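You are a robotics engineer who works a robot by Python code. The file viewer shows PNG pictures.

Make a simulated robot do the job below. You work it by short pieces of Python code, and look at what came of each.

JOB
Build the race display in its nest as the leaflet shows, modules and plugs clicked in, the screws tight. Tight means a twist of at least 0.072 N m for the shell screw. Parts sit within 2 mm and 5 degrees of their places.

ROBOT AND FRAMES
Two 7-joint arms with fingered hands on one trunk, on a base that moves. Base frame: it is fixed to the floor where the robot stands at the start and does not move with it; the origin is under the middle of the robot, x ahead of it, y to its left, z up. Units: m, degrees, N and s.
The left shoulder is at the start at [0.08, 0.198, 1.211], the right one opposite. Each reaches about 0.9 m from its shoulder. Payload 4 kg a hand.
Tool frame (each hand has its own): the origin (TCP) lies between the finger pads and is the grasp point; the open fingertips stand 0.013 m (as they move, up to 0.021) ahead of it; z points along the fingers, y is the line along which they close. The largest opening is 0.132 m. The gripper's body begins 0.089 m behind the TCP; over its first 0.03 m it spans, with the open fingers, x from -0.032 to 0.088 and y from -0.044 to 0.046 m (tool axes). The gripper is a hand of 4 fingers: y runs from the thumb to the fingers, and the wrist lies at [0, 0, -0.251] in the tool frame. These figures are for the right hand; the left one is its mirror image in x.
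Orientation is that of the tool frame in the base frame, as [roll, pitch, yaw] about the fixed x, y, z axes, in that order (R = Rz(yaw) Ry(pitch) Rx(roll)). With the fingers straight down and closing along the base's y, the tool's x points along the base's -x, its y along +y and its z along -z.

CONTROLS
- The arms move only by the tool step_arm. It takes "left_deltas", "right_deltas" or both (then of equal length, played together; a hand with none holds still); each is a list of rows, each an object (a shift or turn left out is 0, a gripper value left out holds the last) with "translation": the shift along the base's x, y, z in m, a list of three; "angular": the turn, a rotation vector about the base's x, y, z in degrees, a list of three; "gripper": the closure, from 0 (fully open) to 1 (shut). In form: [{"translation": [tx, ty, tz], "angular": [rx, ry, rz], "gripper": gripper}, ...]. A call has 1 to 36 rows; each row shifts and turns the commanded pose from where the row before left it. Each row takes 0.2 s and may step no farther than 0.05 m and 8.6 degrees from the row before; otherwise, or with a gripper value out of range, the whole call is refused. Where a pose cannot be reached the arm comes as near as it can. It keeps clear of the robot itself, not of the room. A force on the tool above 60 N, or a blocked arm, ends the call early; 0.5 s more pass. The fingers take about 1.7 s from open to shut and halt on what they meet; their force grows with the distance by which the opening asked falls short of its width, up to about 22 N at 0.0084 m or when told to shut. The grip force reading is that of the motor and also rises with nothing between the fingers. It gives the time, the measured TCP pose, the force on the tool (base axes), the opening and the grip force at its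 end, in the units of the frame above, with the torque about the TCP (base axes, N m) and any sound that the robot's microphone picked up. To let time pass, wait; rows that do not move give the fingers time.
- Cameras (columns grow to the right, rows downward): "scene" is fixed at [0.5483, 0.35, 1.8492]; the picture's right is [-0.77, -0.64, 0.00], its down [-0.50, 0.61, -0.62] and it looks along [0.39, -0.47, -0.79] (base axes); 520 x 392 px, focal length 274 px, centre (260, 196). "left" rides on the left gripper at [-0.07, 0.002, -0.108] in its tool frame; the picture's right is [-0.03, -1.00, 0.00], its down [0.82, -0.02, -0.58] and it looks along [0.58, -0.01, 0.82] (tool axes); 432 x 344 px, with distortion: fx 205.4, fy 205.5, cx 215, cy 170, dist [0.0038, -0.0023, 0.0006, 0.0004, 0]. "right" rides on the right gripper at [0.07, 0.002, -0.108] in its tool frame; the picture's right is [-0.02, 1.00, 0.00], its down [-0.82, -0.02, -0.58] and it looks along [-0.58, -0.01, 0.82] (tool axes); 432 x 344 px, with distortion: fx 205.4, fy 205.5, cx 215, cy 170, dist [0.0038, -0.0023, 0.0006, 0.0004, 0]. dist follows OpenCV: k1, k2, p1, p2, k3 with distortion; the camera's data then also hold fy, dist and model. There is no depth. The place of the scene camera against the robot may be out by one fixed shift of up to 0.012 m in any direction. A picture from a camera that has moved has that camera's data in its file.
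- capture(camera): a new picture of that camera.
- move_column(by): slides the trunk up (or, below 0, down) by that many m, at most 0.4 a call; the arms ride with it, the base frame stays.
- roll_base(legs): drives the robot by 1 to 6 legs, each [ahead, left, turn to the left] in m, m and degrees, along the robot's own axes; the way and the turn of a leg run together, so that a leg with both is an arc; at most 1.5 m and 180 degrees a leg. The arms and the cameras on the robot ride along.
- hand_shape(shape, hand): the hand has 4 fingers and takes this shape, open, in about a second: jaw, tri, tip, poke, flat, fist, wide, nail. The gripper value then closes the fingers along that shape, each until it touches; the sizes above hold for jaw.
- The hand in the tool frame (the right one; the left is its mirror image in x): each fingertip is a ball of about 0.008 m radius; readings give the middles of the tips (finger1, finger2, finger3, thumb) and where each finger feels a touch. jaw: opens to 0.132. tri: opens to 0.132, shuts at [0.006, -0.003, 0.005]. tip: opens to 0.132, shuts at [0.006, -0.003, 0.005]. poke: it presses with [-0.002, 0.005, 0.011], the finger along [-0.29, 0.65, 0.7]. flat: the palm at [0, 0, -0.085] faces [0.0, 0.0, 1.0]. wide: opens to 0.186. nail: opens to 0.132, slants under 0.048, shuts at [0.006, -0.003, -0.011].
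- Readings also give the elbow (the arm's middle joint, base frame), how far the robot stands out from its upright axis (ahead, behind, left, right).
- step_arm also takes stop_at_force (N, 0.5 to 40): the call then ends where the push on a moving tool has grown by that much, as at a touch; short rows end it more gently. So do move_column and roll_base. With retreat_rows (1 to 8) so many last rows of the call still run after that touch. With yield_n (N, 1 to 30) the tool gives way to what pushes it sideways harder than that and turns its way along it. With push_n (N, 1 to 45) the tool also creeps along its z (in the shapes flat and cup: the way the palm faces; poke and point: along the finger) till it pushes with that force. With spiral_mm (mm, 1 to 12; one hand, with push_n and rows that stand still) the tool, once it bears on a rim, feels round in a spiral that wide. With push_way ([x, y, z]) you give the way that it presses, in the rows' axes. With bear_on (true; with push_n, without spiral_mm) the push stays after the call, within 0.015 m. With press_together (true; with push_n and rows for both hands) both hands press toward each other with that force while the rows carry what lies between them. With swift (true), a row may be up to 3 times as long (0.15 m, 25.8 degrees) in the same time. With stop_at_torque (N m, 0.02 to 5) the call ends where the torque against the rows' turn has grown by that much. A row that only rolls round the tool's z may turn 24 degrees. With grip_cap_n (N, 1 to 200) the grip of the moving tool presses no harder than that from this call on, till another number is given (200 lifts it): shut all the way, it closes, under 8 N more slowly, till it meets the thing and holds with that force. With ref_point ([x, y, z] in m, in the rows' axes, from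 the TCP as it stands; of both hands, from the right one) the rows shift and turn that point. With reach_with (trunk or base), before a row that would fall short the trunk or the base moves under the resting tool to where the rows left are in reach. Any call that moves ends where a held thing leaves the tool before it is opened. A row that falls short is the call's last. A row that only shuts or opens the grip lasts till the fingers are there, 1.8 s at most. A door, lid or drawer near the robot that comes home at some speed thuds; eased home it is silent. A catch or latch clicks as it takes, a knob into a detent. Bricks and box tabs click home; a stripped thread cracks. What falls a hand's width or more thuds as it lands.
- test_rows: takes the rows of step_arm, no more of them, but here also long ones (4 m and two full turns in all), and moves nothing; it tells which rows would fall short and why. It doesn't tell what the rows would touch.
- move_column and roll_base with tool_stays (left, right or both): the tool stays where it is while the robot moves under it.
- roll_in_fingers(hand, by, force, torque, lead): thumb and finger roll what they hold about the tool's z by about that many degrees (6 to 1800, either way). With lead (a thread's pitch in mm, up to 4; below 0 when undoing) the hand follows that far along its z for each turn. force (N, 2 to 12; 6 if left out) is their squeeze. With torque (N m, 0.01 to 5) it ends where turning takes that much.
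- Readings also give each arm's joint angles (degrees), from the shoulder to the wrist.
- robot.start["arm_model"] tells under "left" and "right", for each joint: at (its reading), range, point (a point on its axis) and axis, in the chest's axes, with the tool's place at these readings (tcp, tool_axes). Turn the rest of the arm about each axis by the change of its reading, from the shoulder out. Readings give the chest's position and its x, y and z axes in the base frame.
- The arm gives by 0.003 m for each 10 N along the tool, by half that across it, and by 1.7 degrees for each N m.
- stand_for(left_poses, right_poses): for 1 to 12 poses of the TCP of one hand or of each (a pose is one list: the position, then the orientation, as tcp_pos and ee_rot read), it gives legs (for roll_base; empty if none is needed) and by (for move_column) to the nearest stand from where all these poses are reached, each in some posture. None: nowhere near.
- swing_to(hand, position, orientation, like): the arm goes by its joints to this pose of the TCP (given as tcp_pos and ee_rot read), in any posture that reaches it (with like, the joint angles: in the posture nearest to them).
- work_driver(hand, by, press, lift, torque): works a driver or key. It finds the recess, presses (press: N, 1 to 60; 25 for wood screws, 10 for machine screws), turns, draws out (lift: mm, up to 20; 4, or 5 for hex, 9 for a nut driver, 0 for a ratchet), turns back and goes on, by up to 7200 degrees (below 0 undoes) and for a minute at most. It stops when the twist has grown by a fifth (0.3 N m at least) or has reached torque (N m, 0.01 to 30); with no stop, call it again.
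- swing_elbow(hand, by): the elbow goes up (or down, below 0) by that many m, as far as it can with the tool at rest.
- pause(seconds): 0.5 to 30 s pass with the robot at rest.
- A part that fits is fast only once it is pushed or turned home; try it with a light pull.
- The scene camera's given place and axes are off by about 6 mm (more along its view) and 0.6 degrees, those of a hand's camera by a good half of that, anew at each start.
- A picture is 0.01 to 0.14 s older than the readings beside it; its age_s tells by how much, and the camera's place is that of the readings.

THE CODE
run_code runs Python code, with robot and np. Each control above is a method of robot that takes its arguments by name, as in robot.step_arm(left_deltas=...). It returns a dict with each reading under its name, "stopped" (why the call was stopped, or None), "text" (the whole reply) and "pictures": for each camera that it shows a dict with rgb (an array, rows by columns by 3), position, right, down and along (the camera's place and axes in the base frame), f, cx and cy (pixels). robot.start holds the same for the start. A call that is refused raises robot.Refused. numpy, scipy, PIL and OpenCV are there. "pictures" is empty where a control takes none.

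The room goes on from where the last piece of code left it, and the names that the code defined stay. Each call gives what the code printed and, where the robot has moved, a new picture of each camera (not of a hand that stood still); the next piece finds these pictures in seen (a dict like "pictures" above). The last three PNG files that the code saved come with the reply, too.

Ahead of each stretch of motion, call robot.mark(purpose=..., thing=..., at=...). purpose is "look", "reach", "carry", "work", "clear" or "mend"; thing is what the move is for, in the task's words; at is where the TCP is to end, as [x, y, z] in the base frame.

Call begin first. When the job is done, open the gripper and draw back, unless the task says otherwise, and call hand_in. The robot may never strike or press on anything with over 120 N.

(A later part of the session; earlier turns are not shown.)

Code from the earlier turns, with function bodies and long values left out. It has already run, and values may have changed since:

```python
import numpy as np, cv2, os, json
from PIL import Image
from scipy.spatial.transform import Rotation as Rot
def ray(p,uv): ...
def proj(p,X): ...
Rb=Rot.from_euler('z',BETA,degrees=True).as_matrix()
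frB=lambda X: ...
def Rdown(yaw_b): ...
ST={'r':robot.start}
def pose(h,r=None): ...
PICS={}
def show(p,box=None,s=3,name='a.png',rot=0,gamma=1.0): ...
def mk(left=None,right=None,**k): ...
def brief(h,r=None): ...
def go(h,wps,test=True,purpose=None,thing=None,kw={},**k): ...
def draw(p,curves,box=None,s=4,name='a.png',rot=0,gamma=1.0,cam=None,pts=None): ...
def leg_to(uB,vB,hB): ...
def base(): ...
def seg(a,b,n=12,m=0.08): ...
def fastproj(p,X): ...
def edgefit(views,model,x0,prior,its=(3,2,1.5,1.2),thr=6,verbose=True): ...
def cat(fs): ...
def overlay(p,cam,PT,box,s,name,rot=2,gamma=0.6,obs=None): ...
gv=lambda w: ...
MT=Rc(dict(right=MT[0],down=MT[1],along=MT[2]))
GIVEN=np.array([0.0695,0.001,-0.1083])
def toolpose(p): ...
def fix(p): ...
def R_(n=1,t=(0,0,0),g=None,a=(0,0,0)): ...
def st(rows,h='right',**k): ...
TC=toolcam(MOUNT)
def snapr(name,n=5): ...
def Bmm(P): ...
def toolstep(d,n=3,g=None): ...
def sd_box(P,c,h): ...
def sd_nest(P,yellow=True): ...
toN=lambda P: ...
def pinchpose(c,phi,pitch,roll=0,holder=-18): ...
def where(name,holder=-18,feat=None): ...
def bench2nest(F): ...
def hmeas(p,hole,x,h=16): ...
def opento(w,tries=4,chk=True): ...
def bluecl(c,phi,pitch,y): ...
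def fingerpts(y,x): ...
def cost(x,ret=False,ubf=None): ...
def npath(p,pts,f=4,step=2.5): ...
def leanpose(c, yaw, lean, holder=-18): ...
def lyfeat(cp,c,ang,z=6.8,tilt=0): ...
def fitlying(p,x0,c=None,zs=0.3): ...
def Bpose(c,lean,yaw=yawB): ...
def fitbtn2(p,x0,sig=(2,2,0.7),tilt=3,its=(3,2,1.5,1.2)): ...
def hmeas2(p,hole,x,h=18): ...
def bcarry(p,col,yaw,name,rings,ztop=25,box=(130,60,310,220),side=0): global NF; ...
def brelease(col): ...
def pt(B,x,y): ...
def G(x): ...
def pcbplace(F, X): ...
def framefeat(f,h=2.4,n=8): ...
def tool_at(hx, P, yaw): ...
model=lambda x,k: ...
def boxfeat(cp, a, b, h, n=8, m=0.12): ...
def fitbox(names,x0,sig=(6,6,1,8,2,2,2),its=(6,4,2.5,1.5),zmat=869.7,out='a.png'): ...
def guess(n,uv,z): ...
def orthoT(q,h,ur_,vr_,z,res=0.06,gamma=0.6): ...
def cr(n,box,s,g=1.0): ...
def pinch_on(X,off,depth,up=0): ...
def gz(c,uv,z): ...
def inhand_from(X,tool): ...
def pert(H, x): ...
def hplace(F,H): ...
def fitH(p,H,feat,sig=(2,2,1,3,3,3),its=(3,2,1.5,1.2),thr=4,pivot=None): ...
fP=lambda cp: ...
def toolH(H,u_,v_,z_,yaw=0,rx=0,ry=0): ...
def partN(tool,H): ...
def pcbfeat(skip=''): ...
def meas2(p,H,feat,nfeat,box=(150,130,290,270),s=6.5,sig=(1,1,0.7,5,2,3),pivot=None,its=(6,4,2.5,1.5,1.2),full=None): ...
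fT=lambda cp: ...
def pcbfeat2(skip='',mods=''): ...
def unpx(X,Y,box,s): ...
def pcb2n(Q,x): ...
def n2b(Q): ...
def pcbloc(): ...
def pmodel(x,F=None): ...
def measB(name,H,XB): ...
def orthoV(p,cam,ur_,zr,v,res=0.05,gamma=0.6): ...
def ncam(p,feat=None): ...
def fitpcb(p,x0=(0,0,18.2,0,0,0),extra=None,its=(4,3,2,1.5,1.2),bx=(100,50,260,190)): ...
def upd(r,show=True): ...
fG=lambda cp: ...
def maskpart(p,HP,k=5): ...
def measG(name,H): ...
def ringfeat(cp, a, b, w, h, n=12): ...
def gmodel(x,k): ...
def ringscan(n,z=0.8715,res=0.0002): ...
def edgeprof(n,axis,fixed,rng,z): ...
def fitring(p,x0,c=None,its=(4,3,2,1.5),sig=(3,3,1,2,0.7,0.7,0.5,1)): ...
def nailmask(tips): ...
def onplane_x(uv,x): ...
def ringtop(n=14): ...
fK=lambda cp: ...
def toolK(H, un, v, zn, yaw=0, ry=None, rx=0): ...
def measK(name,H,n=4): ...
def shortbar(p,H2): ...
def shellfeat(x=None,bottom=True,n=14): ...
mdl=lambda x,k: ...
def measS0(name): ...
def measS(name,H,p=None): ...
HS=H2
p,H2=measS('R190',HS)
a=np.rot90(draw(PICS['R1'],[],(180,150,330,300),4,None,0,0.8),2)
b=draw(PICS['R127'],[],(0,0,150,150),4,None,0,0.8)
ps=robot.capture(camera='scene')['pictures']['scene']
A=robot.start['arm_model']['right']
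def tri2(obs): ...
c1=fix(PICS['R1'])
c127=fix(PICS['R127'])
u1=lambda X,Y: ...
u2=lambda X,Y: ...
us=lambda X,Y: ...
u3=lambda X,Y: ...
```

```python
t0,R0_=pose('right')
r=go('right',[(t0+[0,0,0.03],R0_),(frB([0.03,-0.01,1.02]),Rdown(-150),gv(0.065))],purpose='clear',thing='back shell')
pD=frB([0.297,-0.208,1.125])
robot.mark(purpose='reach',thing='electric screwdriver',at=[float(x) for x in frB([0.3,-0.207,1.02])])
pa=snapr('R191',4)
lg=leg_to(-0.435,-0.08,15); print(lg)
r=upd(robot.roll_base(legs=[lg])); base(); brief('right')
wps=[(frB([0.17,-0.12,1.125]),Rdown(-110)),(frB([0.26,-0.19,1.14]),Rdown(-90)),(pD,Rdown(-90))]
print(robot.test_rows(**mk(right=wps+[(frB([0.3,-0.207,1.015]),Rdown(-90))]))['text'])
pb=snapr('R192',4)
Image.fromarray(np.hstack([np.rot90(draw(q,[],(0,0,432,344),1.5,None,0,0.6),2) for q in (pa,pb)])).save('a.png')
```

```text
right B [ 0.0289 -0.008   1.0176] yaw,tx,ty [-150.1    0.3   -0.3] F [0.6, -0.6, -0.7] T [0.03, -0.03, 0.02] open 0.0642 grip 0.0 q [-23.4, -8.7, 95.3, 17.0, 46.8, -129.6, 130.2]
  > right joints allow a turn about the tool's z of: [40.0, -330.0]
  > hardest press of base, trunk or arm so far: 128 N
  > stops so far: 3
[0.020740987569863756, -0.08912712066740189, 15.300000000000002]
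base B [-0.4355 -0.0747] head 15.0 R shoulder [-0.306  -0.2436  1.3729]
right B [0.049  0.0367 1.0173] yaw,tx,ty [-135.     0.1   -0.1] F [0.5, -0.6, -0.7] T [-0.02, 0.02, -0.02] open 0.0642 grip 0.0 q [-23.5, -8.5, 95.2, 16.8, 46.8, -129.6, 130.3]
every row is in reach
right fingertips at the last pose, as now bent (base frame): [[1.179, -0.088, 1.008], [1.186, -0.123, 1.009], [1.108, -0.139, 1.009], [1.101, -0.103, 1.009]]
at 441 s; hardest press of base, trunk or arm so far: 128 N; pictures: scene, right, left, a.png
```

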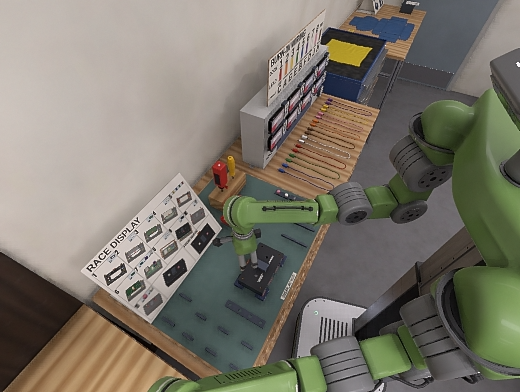

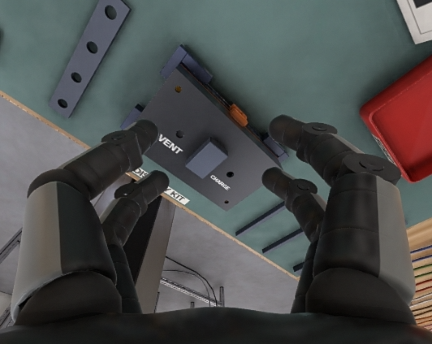

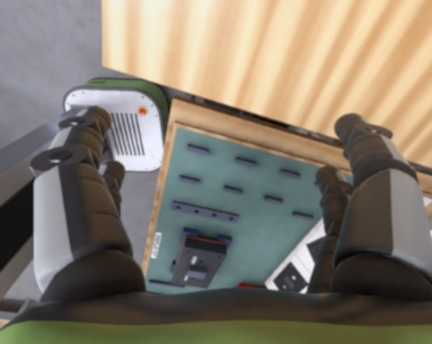

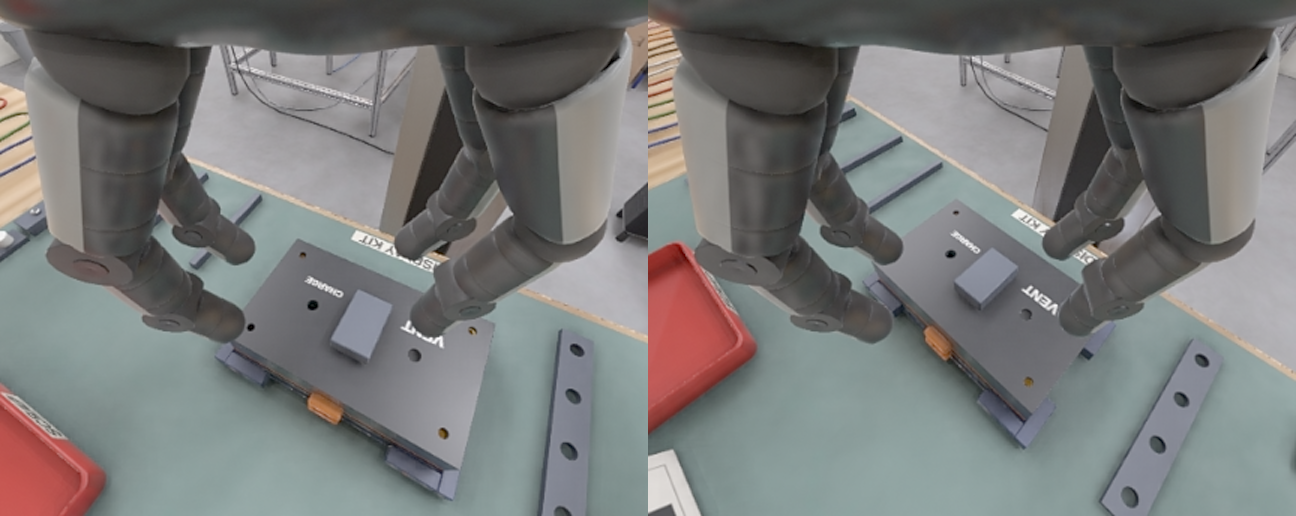

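```python
r=go('right',wps)
p=snapr('R193',8); show(p,None,2.8,'a.png',rot=2,gamma=0.7); base()
```

```text
right B [ 0.2971 -0.2042  1.1223] yaw,tx,ty [-89.9   0.1   0.2] F [0.5, -0.6, -1.2] T [-0.03, 0.02, -0.01] open 0.0643 grip 0.0 q [11.6, 52.3, 40.2, 15.9, 53.2, -138.7, 56.6]
  > right joints allow a turn about the tool's z of: [120.0, -250.0]
  > hardest press of base, trunk or arm so far: 128 N
  > stops so far: 3
base B [-0.4355 -0.0746] head 15.1 R shoulder [-0.3053 -0.2444  1.373 ]
at 445 s; hardest press of base, trunk or arm so far: 128 N; pictures: scene, right, a.png
```

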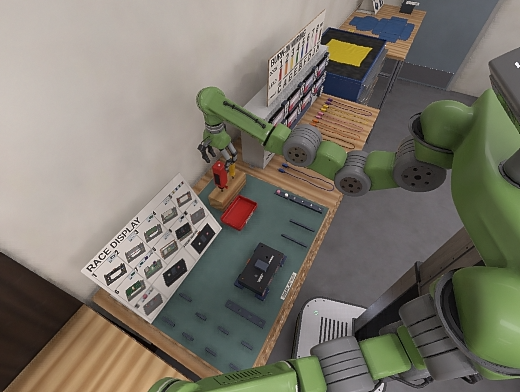

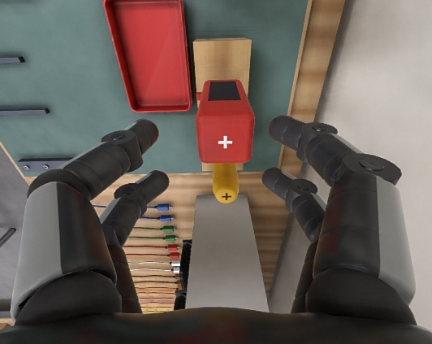

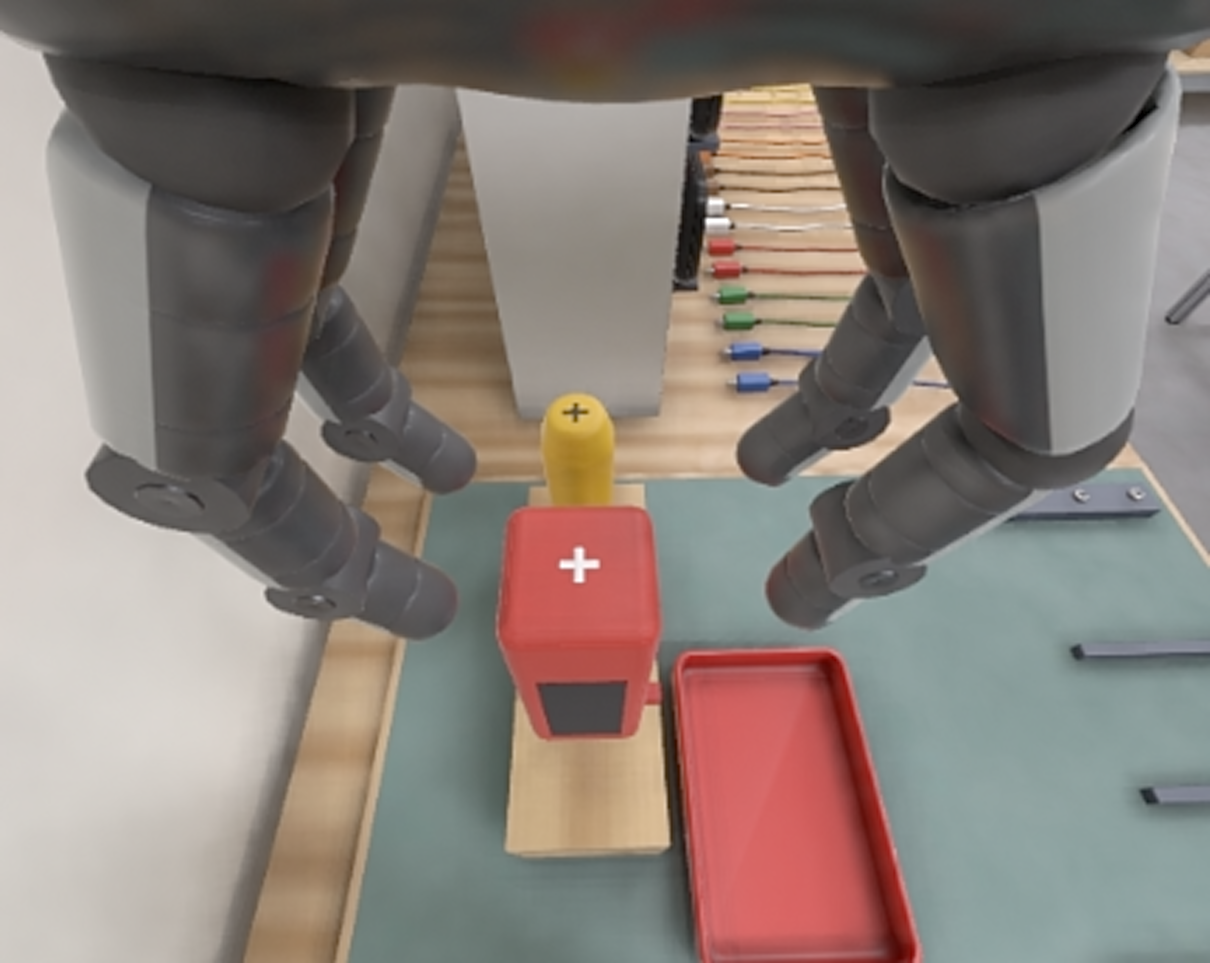

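```python
def tri2(obs):
    A=np.zeros((3,3)); b=np.zeros(3)
    for c,uv in obs:
        d=ray(c,np.array(uv,float))[0]; d=d/np.linalg.norm(d); M=np.eye(3)-np.outer(d,d); A+=M; b+=M@c['position']
    P=np.linalg.solve(A,b); return Bmm(P).round(1),[round(float(np.linalg.norm(fastproj(c,P[None])[0]-uv)),1) for c,uv in obs]
c193=fix(p); u4=lambda X,Y:unpx(X,Y,(0,0,432,344),2.8)
print('top',tri2([(c1,u1(169,97)),(c193,u4(579,565))]),'yellow',tri2([(c1,u1(444,180)),(c193,u4(575,412))]))
print('block corner',tri2([(c127,u2(800,497)),(c193,u4(506,852))]),tri2([(c127,u2(1088,489)),(c193,u4(669,850)),(c1,u1(138,497))]))
print('bar',tri2([(c1,u1(243,420)),(c127,u2(1005,160)),(c193,u4(661,686))]))
def rbox(cp,a,b,L,r,n=10):
    # rounded box, top centre at the origin, hanging down by L; silhouette lines seen from cp
    F=[]; H=np.array([a-r,b-r]); 
    def tang(c2,ax):  # tangent offsets of a rounded edge seen from cp, in the plane across it
        d=c2; D=np.linalg.norm(d); al=np.arccos(r/D); th=np.arctan2(d[1],d[0]); return [r*np.array([np.cos(th+s*al),np.sin(th+s*al)]) for s in(1,-1)]
    for sx in(1,-1):
        for sy in(1,-1):
            c=H*[sx,sy]
            for o in tang(cp[:2]-c,2):
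                if o[0]*sx>0 and o[1]*sy>0: F.append(seg([*(c+o),-r-2],[*(c+o),-L+r+2],n,0.02))
    for ax in(0,1):
        for s in(1,-1):
            for sz,zc in((1,-r),(-1,-L+r)):
                c=np.array([s*H[ax],zc])
                for o in tang(np.array([cp[ax],cp[2]])-c,ax):
                    if o[0]*s>0 and o[1]*sz>0:
                        q=c+o; A_=np.zeros(3); B_=np.zeros(3); A_[ax]=B_[ax]=q[0]; A_[2]=B_[2]=q[1]; A_[1-ax]=-H[1-ax]; B_[1-ax]=H[1-ax]; F.append(seg(A_,B_,6,0.1))
    return cat(F)
def dplace(F,x):
    Rm=Rot.from_euler('xyz',[x[4],x[5],x[3]],degrees=True); return frB((Rm.apply(F[0])+x[:3])/1000),Rm.apply(F[1])@Rb.T
cams=[c1,c127,c193]; names=['R1','R127','R193']
x0=np.array([305,-206,1097,0,0,0,20,20,120,4.])
def dm(x,k):
    cp=Rot.from_euler('xyz',[x0[4],x0[5],x0[3]],degrees=True).inv().apply(Bmm(cams[k]['position'])-x0[:3]); return dplace(rbox(cp,*x[6:10]),x)
V=[(PICS[n],(lambda c:(lambda x:c))(c_)) for n,c_ in zip(names,cams)]
x,sd,obs=edgefit(V,dm,x0,lambda x:(x-x0)/np.array([5,5,5,5,3,3,3,3,8,1.5]),its=(5,4,3,2,1.5),thr=6); print(x.round(2),sd.round(2)); XD=x
Image.fromarray(np.hstack([overlay(PICS['R1'],c1,dm(x,0),(240,175,330,295),5,None,gamma=0.8),overlay(PICS['R127'],c127,dm(x,1),(0,0,120,120),5,None,rot=0,gamma=0.8),overlay(p,c193,dm(x,2),(180,60,270,180),5,None,gamma=0.8)])).save('a.png')
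```

```text
top (array([ 305.7, -205. , 1094.3]), [0.5, 0.7]) yellow (array([ 308.6, -286.2, 1063.7]), [0.4, 0.5])
block corner (array([ 342.6, -151.3,  938.7]), [1.3, 1.1]) (array([ 273.3, -150.8,  938.6]), [1.6, 1.6, 0.6])
bar (array([ 276.1, -205.5,  981.7]), [0.9, 2.2, 0.3])
view 0 n 37 / 44 med px 0.24
view 1 n 13 / 44 med px 0.39
view 2 n 44 / 44 med px 0.29
[ 306.19 -205.15 1093.11   -1.21    0.56   -0.05   20.58   19.85  104.88    2.85] [0.15 0.43 0.48 0.59 0.31 0.21 0.21 0.27 0.81 0.99]
at 445 s; hardest press of base, trunk or arm so far: 128 N; pictures: a.png
```

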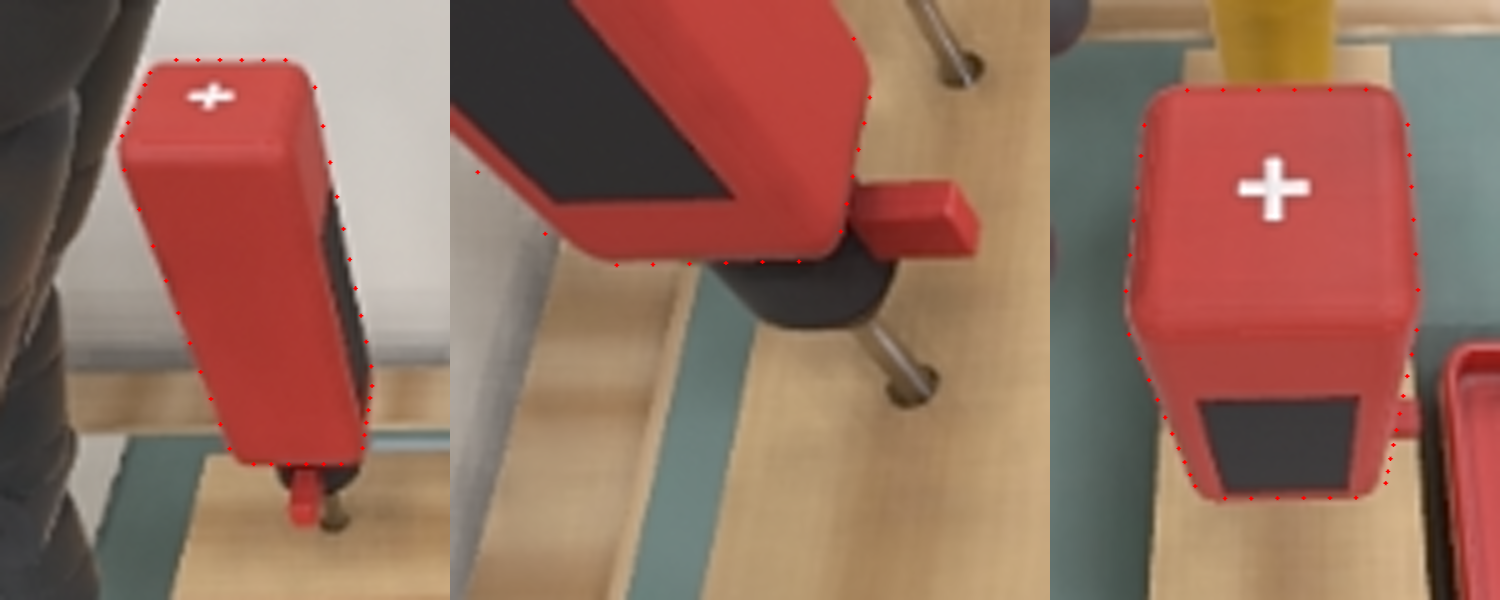

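```python
XD=np.array([306.1,-205.2,1093.5,-0.8,0.3,0,20.2,20,105,3.2])
RDv=Rdown(-90.8)
r=go('right',[(frB([0.306,-0.2052,1.10]),RDv),(frB([0.306,-0.2052,1.035]),RDv,gv(0.056))],start=toolpose(p),vmax=0.025)
def inhand6(X,tool):
    tt,Rt=tool; M=Rb@Rot.from_euler('xyz',[X[4],X[5],X[3]],degrees=True).as_matrix(); return Rt.T@(frB(np.array(X[:3])/1000)-tt),Rt.T@M
fD=lambda cp:rbox(cp,20.2,20,105,3.2)
p=snapr('R194',8); HD=inhand6(XD,toolpose(p))
H2,HP,ho=fitH(p,HD,fD,sig=(3,3,2,1,1,2),its=(8,6,4,3,2,1.5),thr=5); print(H2[0]*1000,H2[1].round(3))
overlay(p,TC,HP,(100,20,340,300),3.5,'a.png',gamma=0.8);
```

```text
right B [ 0.3041 -0.2071  1.0364] yaw,tx,ty [-91.   -0.1  -0.1] F [0.4, 0.7, 0.1] T [0.0, -0.02, 0.0] open 0.0553 grip 0.2 q [11.7, 49.9, 28.9, 22.1, 44.0, -125.4, 48.5]
  > right joints allow a turn about the tool's z of: [130.0, -220.0]
  > hardest press of base, trunk or arm so far: 128 N
  > stops so far: 3
view 0 n 40 / 44 med px 0.15
in-hand change [-0.39 -1.65  0.76  1.04 -0.73  0.37] sd [0.09 0.43 0.16 0.29 0.15 0.45]
[  0.2776   0.9767 -57.5734] [[ 0.01   1.    -0.025]
 [ 1.    -0.011 -0.01 ]
 [-0.01  -0.025 -1.   ]]
at 447 s; hardest press of base, trunk or arm so far: 128 N; pictures: scene, right, a.png
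```

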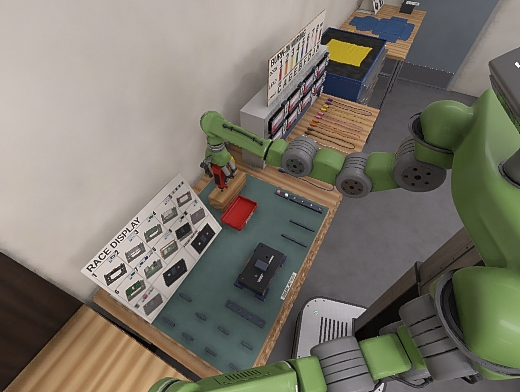

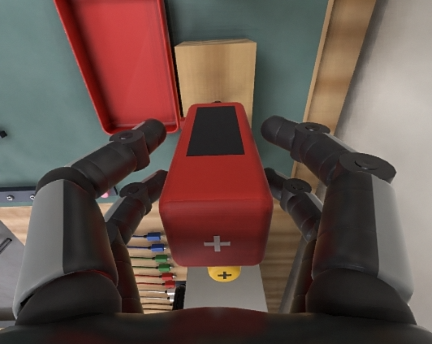

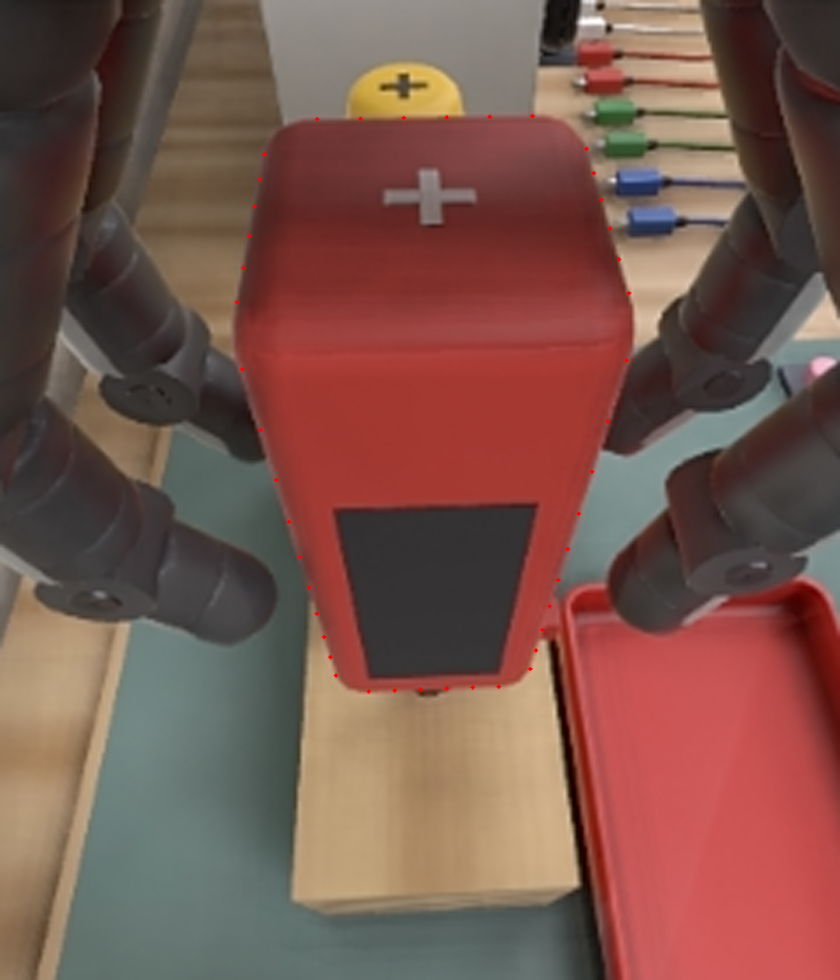

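```python
r=st(toolstep([1.0,1.0,20.5]),stop_at_force=4)
p=snapr('R195',8); HD=(H2[0]-np.array([0.0012,0.0012,0.0205]),H2[1])
H2,HP,ho=fitH(p,HD,fD,sig=(3,3,2,1,1,2),its=(8,6,4,3,2,1.5),thr=5); print(H2[0]*1000,H2[1].round(3),'at tips',(H2[0]+H2[1][:,2]*(0.005-H2[0][2])/H2[1][2,2])*1000)
overlay(p,TC,HP,(100,20,340,320),3.3,'a.png',gamma=0.8);
```

```text
right B [ 0.3052 -0.2044  1.0158] yaw,tx,ty [-91.   -0.1  -0.1] F [-0.2, 0.9, -0.5] T [0.0, -0.03, 0.02] open 0.0553 grip 0.0 q [11.5, 50.4, 25.6, 22.6, 41.8, -121.7, 46.5]
  > right joints allow a turn about the tool's z of: [130.0, -220.0]
  > hardest press of base, trunk or arm so far: 128 N
  > stops so far: 3
  tips [[0.0183, 0.0358, 0.0044], [-0.0181, 0.0356, 0.0055], [-0.0175, -0.0364, 0.0044], [0.0191, -0.0367, 0.006]]
view 0 n 27 / 44 med px 0.14
in-hand change [ 0.19 -0.47 -0.46 -0.17 -0.05  0.13] sd [0.1  0.51 0.11 0.33 0.16 0.61]
[ -1.3804  -0.0228 -77.6073] [[ 0.013  1.    -0.022]
 [ 1.    -0.013 -0.011]
 [-0.011 -0.022 -1.   ]] at tips [0.4161 0.8766 5.    ]
at 448 s; hardest press of base, trunk or arm so far: 128 N; pictures: scene, right, a.png
```

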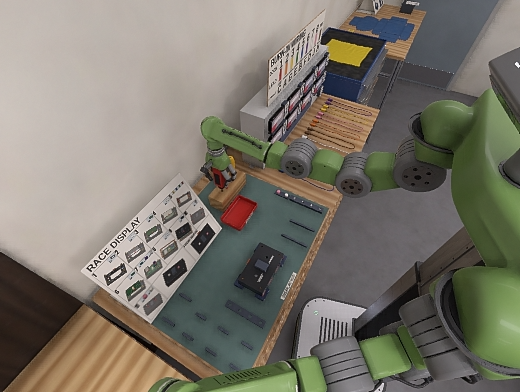

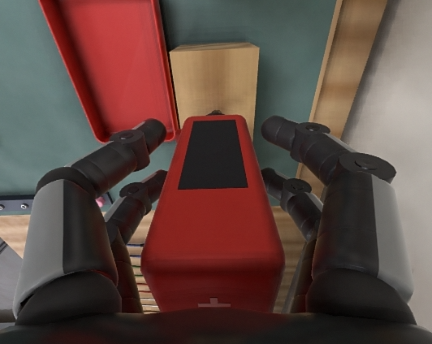

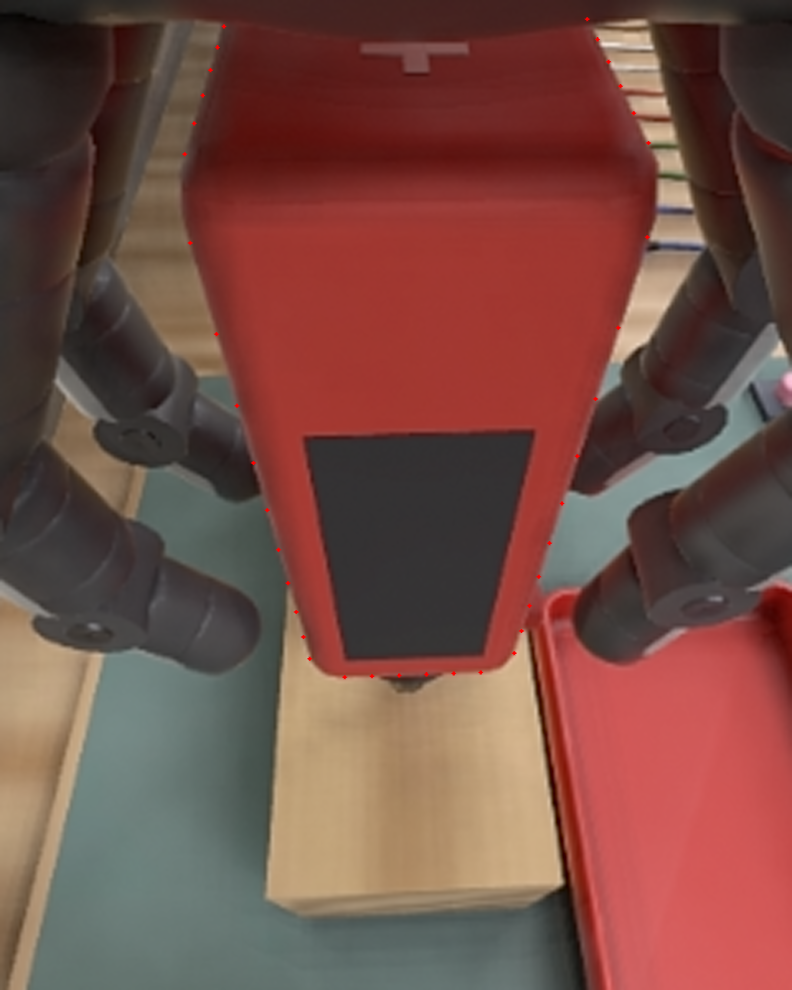

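```python
r=st(R_(2,g=1.0),grip_cap_n=8)
r=st(R_(3,g=1.0),grip_cap_n=200)
p=snapr('R196',8); HD=H2
H2,HP,ho=fitH(p,HD,fD,sig=(3,3,2,2,2,3),its=(6,4,3,2,1.5),thr=5); print(H2[0]*1000,H2[1].round(3),'at tips',(H2[0]+H2[1][:,2]*(0.005-H2[0][2])/H2[1][2,2])*1000)
overlay(p,TC,HP,(100,20,340,320),3.3,'a.png',gamma=0.8);
tt,Rt=toolpose(p); print('tool',Bmm(tt)); DRV_HOME=dict(tool=(tt,Rt),cmd=pose('right'),H=H2,pic='R196')
```

```text
right B [ 0.305  -0.2043  1.0157] yaw,tx,ty [-91.   -0.1  -0.1] F [0.0, 0.5, -0.2] T [0.04, -0.01, 0.0] open 0.0362 grip 8.0 q [11.5, 50.3, 25.7, 22.6, 41.9, -121.7, 46.5]
  > left_mean force: [-0.04, -0.03, -0.28]
  > right_mean force: [-0.14, 0.15, 0.18]
  > right_touch: [[0.0183, 0.0219, 0.0046], [-0.0181, 0.0234, 0.0049], [-0.0179, -0.0191, 0.005], [0.018, -0.0198, 0.0048]]
  > right joints allow a turn about the tool's z of: [130.0, -220.0]
  > hardest press of base, trunk or arm so far: 128 N
  > stops so far: 3
  tips [[0.0174, 0.0282, 0.0049], [-0.0174, 0.0278, 0.0055], [-0.0187, -0.0247, 0.0052], [0.0183, -0.0246, 0.0051]]
right B [ 0.3052 -0.2044  1.0153] yaw,tx,ty [-91.   -0.1  -0.1] F [-0.3, 0.5, 0.7] T [0.02, -0.01, -0.01] open 0.0364 grip 21.9 q [11.5, 50.2, 25.7, 22.6, 41.8, -121.7, 46.5]
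  > left_mean force: [0.2, -0.15, 0.29]
  > right_mean force: [0.28, 0.15, -0.04]
  > right_touch: [[0.0184, 0.0208, 0.0056], [-0.0182, 0.0229, 0.0051], [-0.0181, -0.0197, 0.0049], [0.0181, -0.0198, 0.0051]]
  > right joints allow a turn about the tool's z of: [130.0, -220.0]
  > hardest press of base, trunk or arm so far: 128 N
  > stops so far: 3
  tips [[0.0175, 0.0275, 0.0046], [-0.0174, 0.0278, 0.0055], [-0.0181, -0.0239, 0.0053], [0.0194, -0.0237, 0.0048]]
view 0 n 15 / 44 med px 0.10
in-hand change [ 1.68  0.24  0.46 -0.11  0.53  0.46] sd [0.14 0.91 0.16 0.57 0.27 0.84]
[ -1.1286   1.6458 -78.0924] [[ 0.021  1.    -0.02 ]
 [ 1.    -0.021 -0.002]
 [-0.002 -0.02  -1.   ]] at tips [0.5121 1.7876 5.    ]
tool [ 305.8085 -205.0917 1015.2953]
at 450 s; hardest press of base, trunk or arm so far: 128 N; pictures: scene, right, a.png
```

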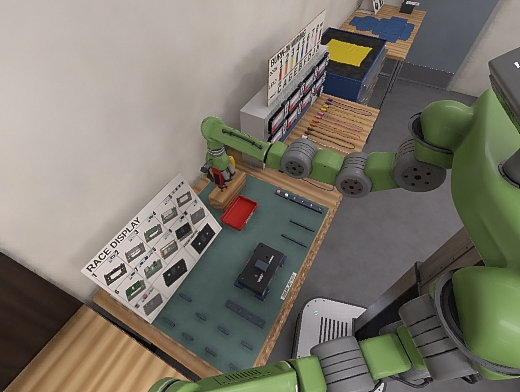

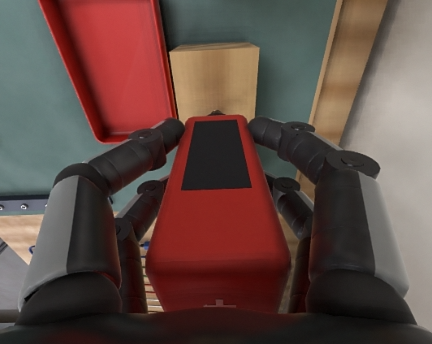

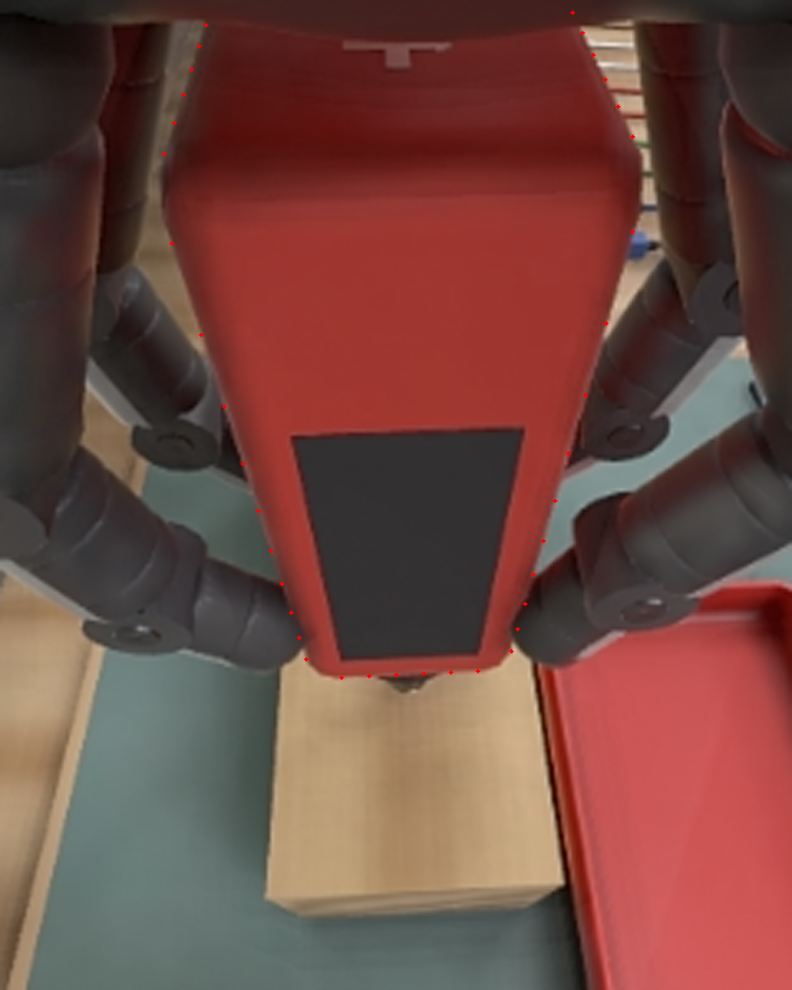

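```python
robot.mark(purpose='carry',thing='electric screwdriver',at=[float(x) for x in frB([0.032,-0.361,1.01])])
r=st(R_(1,[0,0,0.005])+R_(1,[0,0,0.01])+R_(2,[0,0,0.0175]))
pa=snapr('R197',4)
r=upd(robot.move_column(by=0.04)); brief('right'); base()
p=snapr('R198',10)
Image.fromarray(np.hstack([np.rot90(draw(q,[],(185,70,245,130),10,None,0,0.7),2) for q in (pa,p)])).save('a.png')
ps=robot.capture(camera='scene')['pictures']['scene']; show(ps,(190,120,260,210),9,'b.png',gamma=0.8)
```

```text
right B [ 0.3055 -0.2049  1.0668] yaw,tx,ty [-91.1  -0.1  -0.1] F [-0.1, 0.5, -2.5] T [-0.01, 0.02, 0.0] open 0.0364 grip 22.3 q [11.5, 51.5, 32.7, 18.9, 46.2, -128.8, 50.9]
  > right_touch: [[0.0176, 0.0217, 0.0045], [-0.0174, 0.0229, 0.0052], [-0.0187, -0.0193, 0.0053], [0.0169, -0.0193, 0.0051]]
  > right joints allow a turn about the tool's z of: [120.0, -230.0]
  > hardest press of base, trunk or arm so far: 128 N
  > stops so far: 3
  tips [[0.0175, 0.0275, 0.0046], [-0.0174, 0.0278, 0.0055], [-0.0181, -0.0239, 0.0053], [0.0194, -0.0237, 0.0048]]
right B [ 0.3057 -0.2043  1.106 ] yaw,tx,ty [-91.   -0.1  -0.1] F [-0.2, 0.3, -3.2] T [-0.01, 0.01, 0.01] open 0.0364 grip 22.1 q [11.4, 51.8, 32.4, 18.9, 46.4, -129.2, 51.1]
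base B [-0.4355 -0.0746] head 15.1 R shoulder [-0.3054 -0.2432  1.4112]
at 453 s; hardest press of base, trunk or arm so far: 128 N; pictures: scene, right, left, a.png, b.png
```

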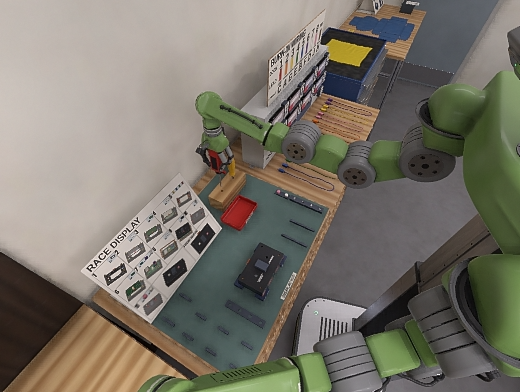

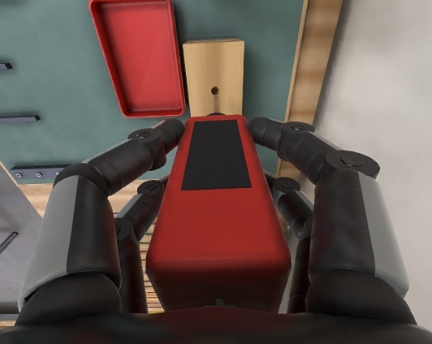

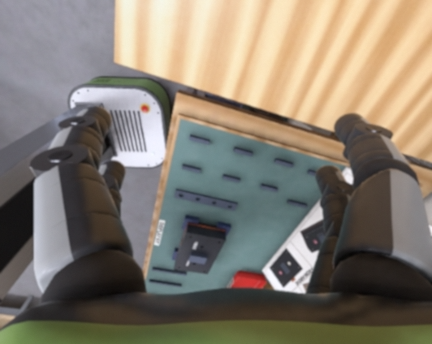

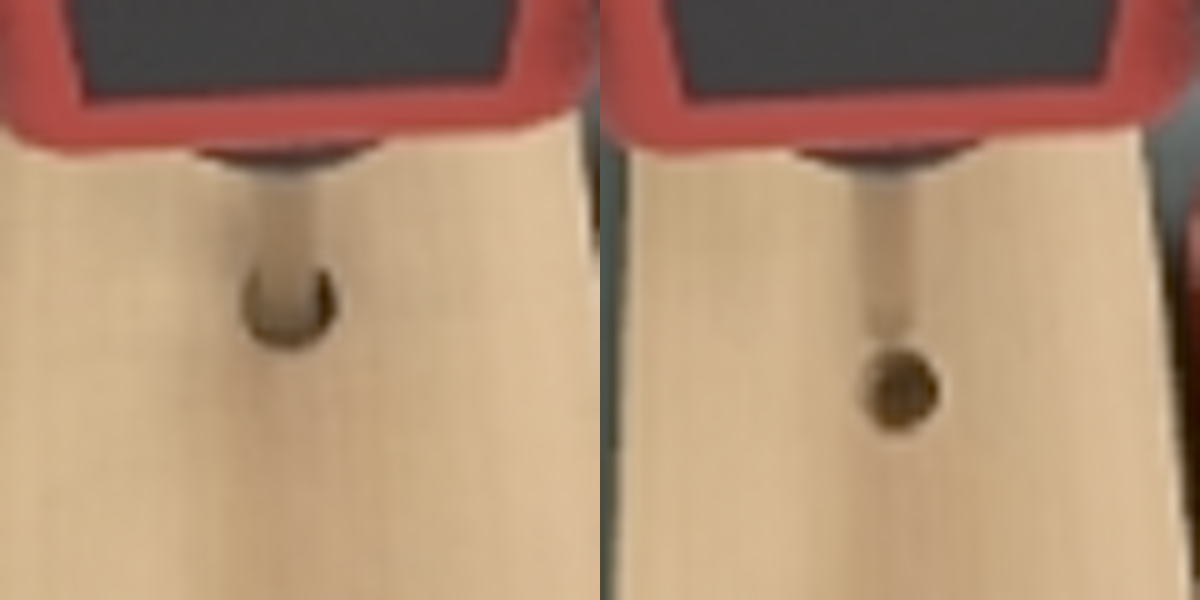

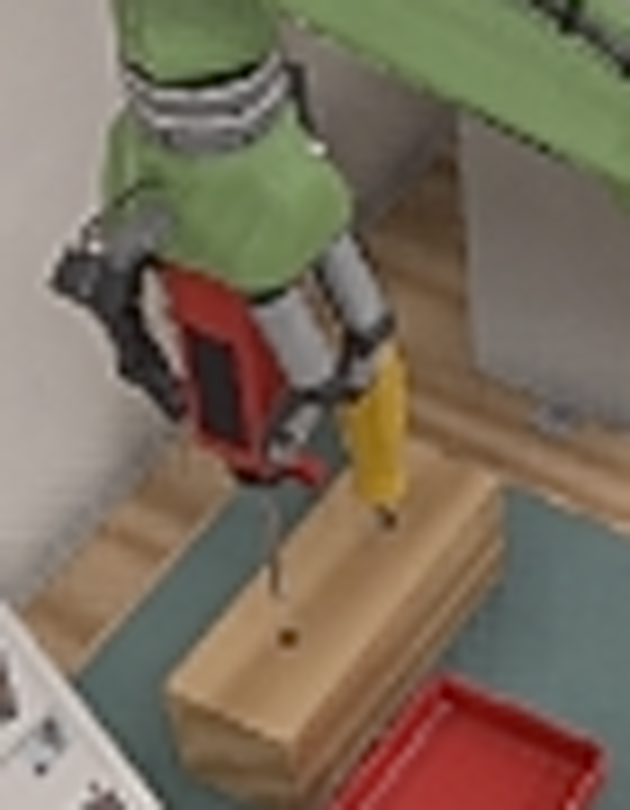

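```python
uvt=unpx(888-600,342,(185,70,245,130),10); print(uvt)
rt=ray(TC,uvt)[0]
for z in (125,130,135,140,145): print(z,((TC['position']+rt*(z/1000-TC['position'][2])/rt[2])*1000).round(2))
H2,HP,ho=fitH(p,H2,fD,sig=(1,1,1,1,1,1),its=(3,2,1.5),thr=5); print(H2[0]*1000,(H2[0]-H2[1][:,2]*0.213)*1000)
uvh=unpx(899-600,391,(185,70,245,130),10); print('hole',guess('R198',uvh,0.9387), guess('R197',unpx(289,303,(185,70,245,130),10),0.9387))
us2=lambda X,Y:np.array([190+(X+.5)/9-.5,120+(Y+.5)/9-.5])
hole=frB([0.3065,-0.2045,0.9387]); off=fastproj(ps,hole[None])[0]-us2(288,637); print('scene offset',off)
tt,Rt=toolpose(p)
for z in (125,130,135,140,145):
    P=tt+Rt@(TC['position']+rt*(z/1000-TC['position'][2])/rt[2]); q=fastproj(ps,P[None])[0]-off; print(z,((q-[190,120]+.5)*9-.5).round(0))
show(ps,(212,172,232,196),36,'a.png',gamma=0.8); PICS['S198']=ps
print('yellow len check',tri2([(c1,u1(444,180)),(c193,u4(575,412))]))
```

```text
[215.65  95.25]
125 [  6.17   2.   125.  ]
130 [  4.81   2.   130.  ]
135 [  3.46   2.   135.  ]
140 [  2.11   2.   140.  ]
145 [  0.75   2.   145.  ]
view 0 n 15 / 44 med px 0.10
in-hand change [ 0.11 -0.06 -0.06  0.05  0.1   0.25] sd [0.14 0.69 0.15 0.42 0.26 0.65]
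[ -1.1829   1.7573 -78.0277] [  3.186    1.7316 134.9275]
hole [ 307.5204 -203.8025  938.7   ] [ 308.0775 -203.8954  938.7   ]
scene offset [-0.9468  0.6872]
125 [266. 586.]
130 [269. 591.]
135 [272. 596.]
140 [275. 601.]
145 [278. 605.]
yellow len check (array([ 308.6, -286.2, 1063.7]), [0.4, 0.5])
at 453 s; hardest press of base, trunk or arm so far: 128 N; pictures: a.png
```

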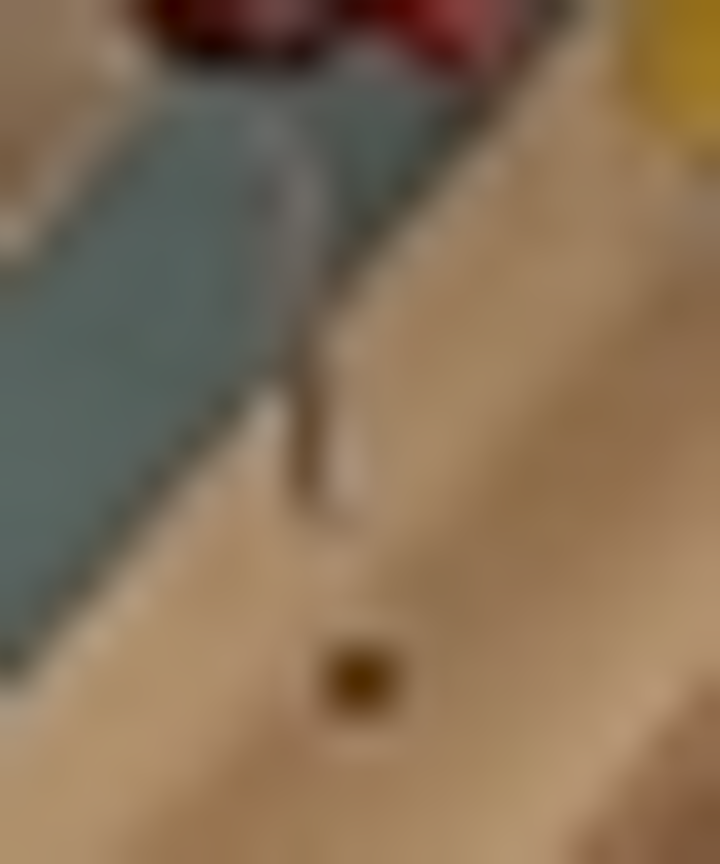

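```python
HD=H2; TIP=np.array([2.3,1.9,137.])/1000
AX=np.array([0.016,0.002,1]); AX/=np.linalg.norm(AX)
def drv_pose(Pb,yaw=-90):
    R0=Rdown(yaw); a=R0@AX; rot=Rot.align_vectors([[0,0,-1.]],[a])[0]; R=rot.as_matrix()@R0
    return np.array(Pb)-R@TIP,R
lg=leg_to(-0.592,-0.012,0); print(lg)
r=upd(robot.roll_base(legs=[lg])); base(); brief('right')
pa=snapr('R199',6)
t1,R1_=drv_pose(frB([0.032,-0.361,0.912]))
r=go('right',[(t1+[0,0,0.03],R1_),(t1,R1_)],vmax=0.03)
p=snapr('R200',10)
Image.fromarray(np.hstack([np.rot90(draw(q,[],(140,40,290,140),4.2,None,0,0.7),2) for q in (pa,p)])).save('a.png')
show(p,(185,70,245,130),14,'b.png',rot=2,gamma=0.7)
```

```text
[-0.14731869632674405, 0.08290633155138255, -15.1]
base B [-0.5899 -0.0089] head -0.1 R shoulder [-0.5111 -0.2073  1.4098]
right B [ 0.0879 -0.3293  1.1085] yaw,tx,ty [-106.3   -0.1   -0.1] F [-0.3, 0.7, -2.9] T [0.04, -0.01, -0.05] open 0.0364 grip 22.2 q [11.4, 51.9, 32.4, 18.9, 46.4, -129.1, 51.1]
right B [ 0.0319 -0.3616  1.0481] yaw,tx,ty [-90.2  -0.9   0.1] F [0.1, -0.7, -2.9] T [-0.03, 0.03, -0.04] open 0.036 grip 22.2 q [15.5, 29.9, 44.9, 30.5, 48.1, -132.8, 33.2]
  > right_touch: [[0.018, 0.0218, 0.005], [-0.0176, 0.0229, 0.005], [-0.0178, -0.0188, 0.0052], [0.0179, -0.0205, 0.005]]
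  > right joints allow a turn about the tool's z of: [150.0, -220.0]
  > hardest press of base, trunk or arm so far: 128 N
  > stops so far: 3
at 456 s; hardest press of base, trunk or arm so far: 128 N; pictures: scene, right, left, a.png, b.png
```

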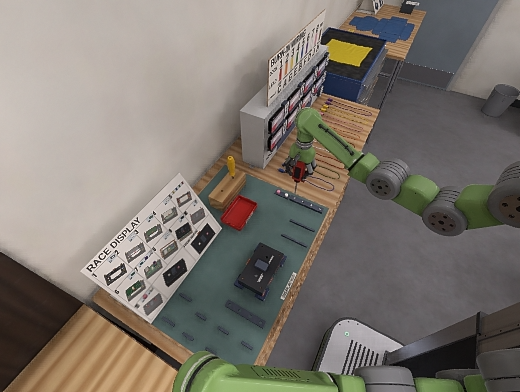

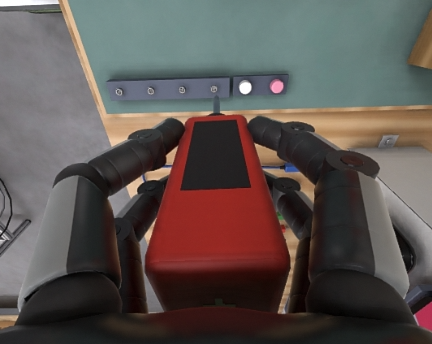

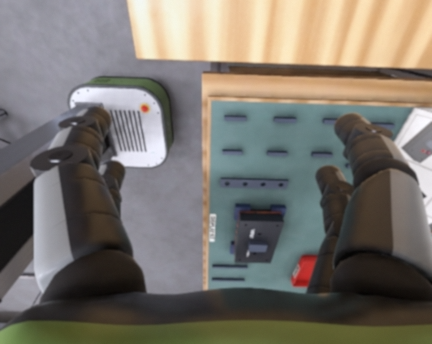

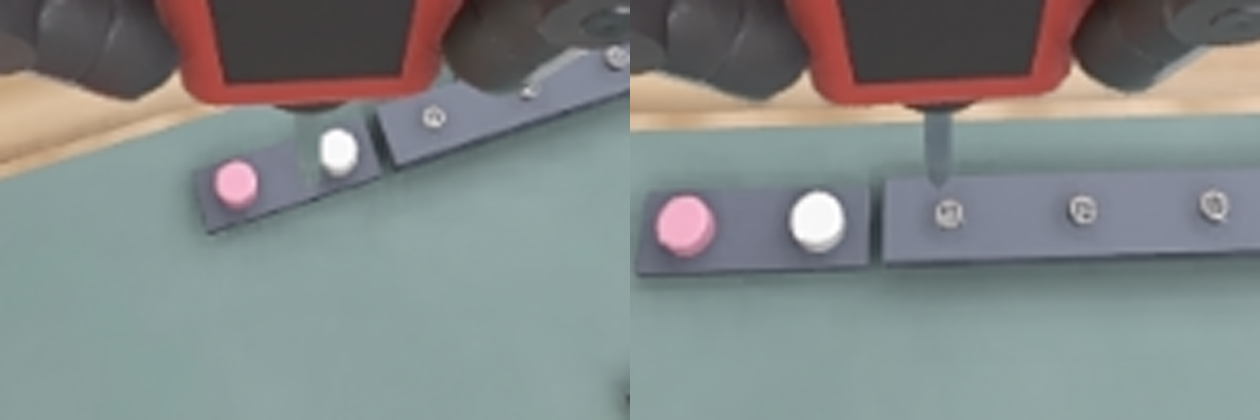

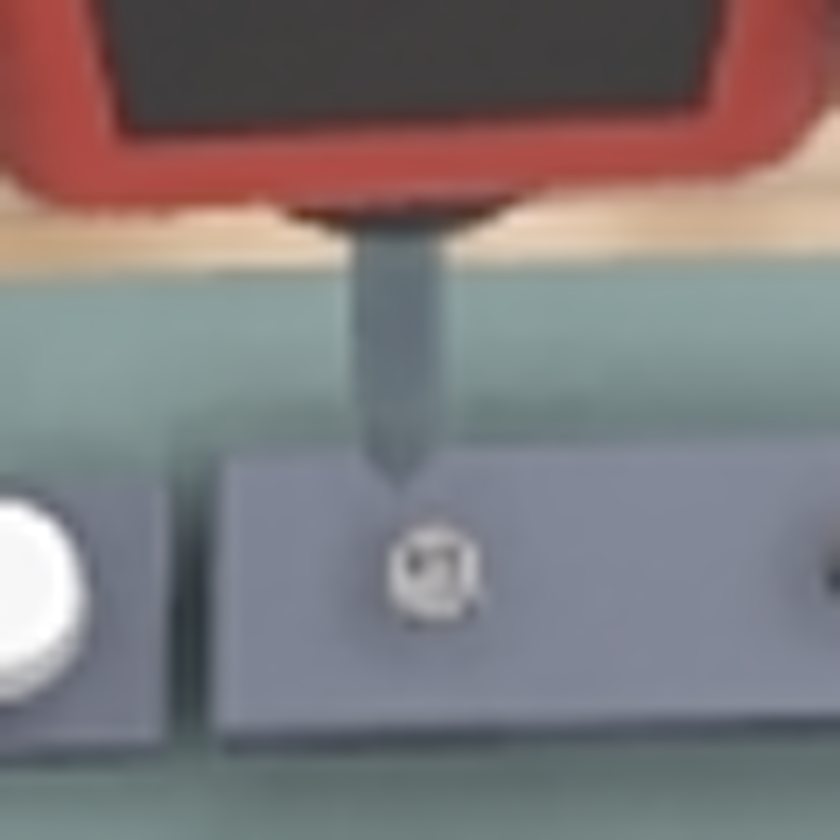

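```python
import inspect
brief('right')
show(PICS['R200'],None,3,'a.png',rot=2)
show(PICS['R200'],(185,70,245,130),14,'b.png',rot=2)
show(PICS['R199'],None,3,'c.png',rot=2)
print(MT,GIVEN)
print(TIP,AX)
for n in ['R199','R200']:
    t,R=toolpose(PICS[n]); print(n,Bmm(t), Bmm(t+R@TIP))
```

```text
right B [ 0.0319 -0.3616  1.0481] yaw,tx,ty [-90.2  -0.9   0.1] F [0.1, -0.7, -2.9] T [-0.03, 0.03, -0.04] open 0.036 grip 22.2 q [15.5, 29.9, 44.9, 30.5, 48.1, -132.8, 33.2]
[[-0.0255  0.9997  0.0006]
 [-0.8161 -0.0204 -0.5775]
 [-0.5773 -0.0152  0.8164]] [ 0.0695  0.001  -0.1083]
[0.0023 0.0019 0.137 ] [0.016  0.002  0.9999]
R199 [  89.4071 -329.673  1108.2824] [  92.2624 -328.305   971.2865]
R200 [  32.8727 -361.4493 1048.5155] [  34.5227 -361.2335  911.4931]
at 456 s; hardest press of base, trunk or arm so far: 128 N; pictures: a.png, b.png, c.png
```

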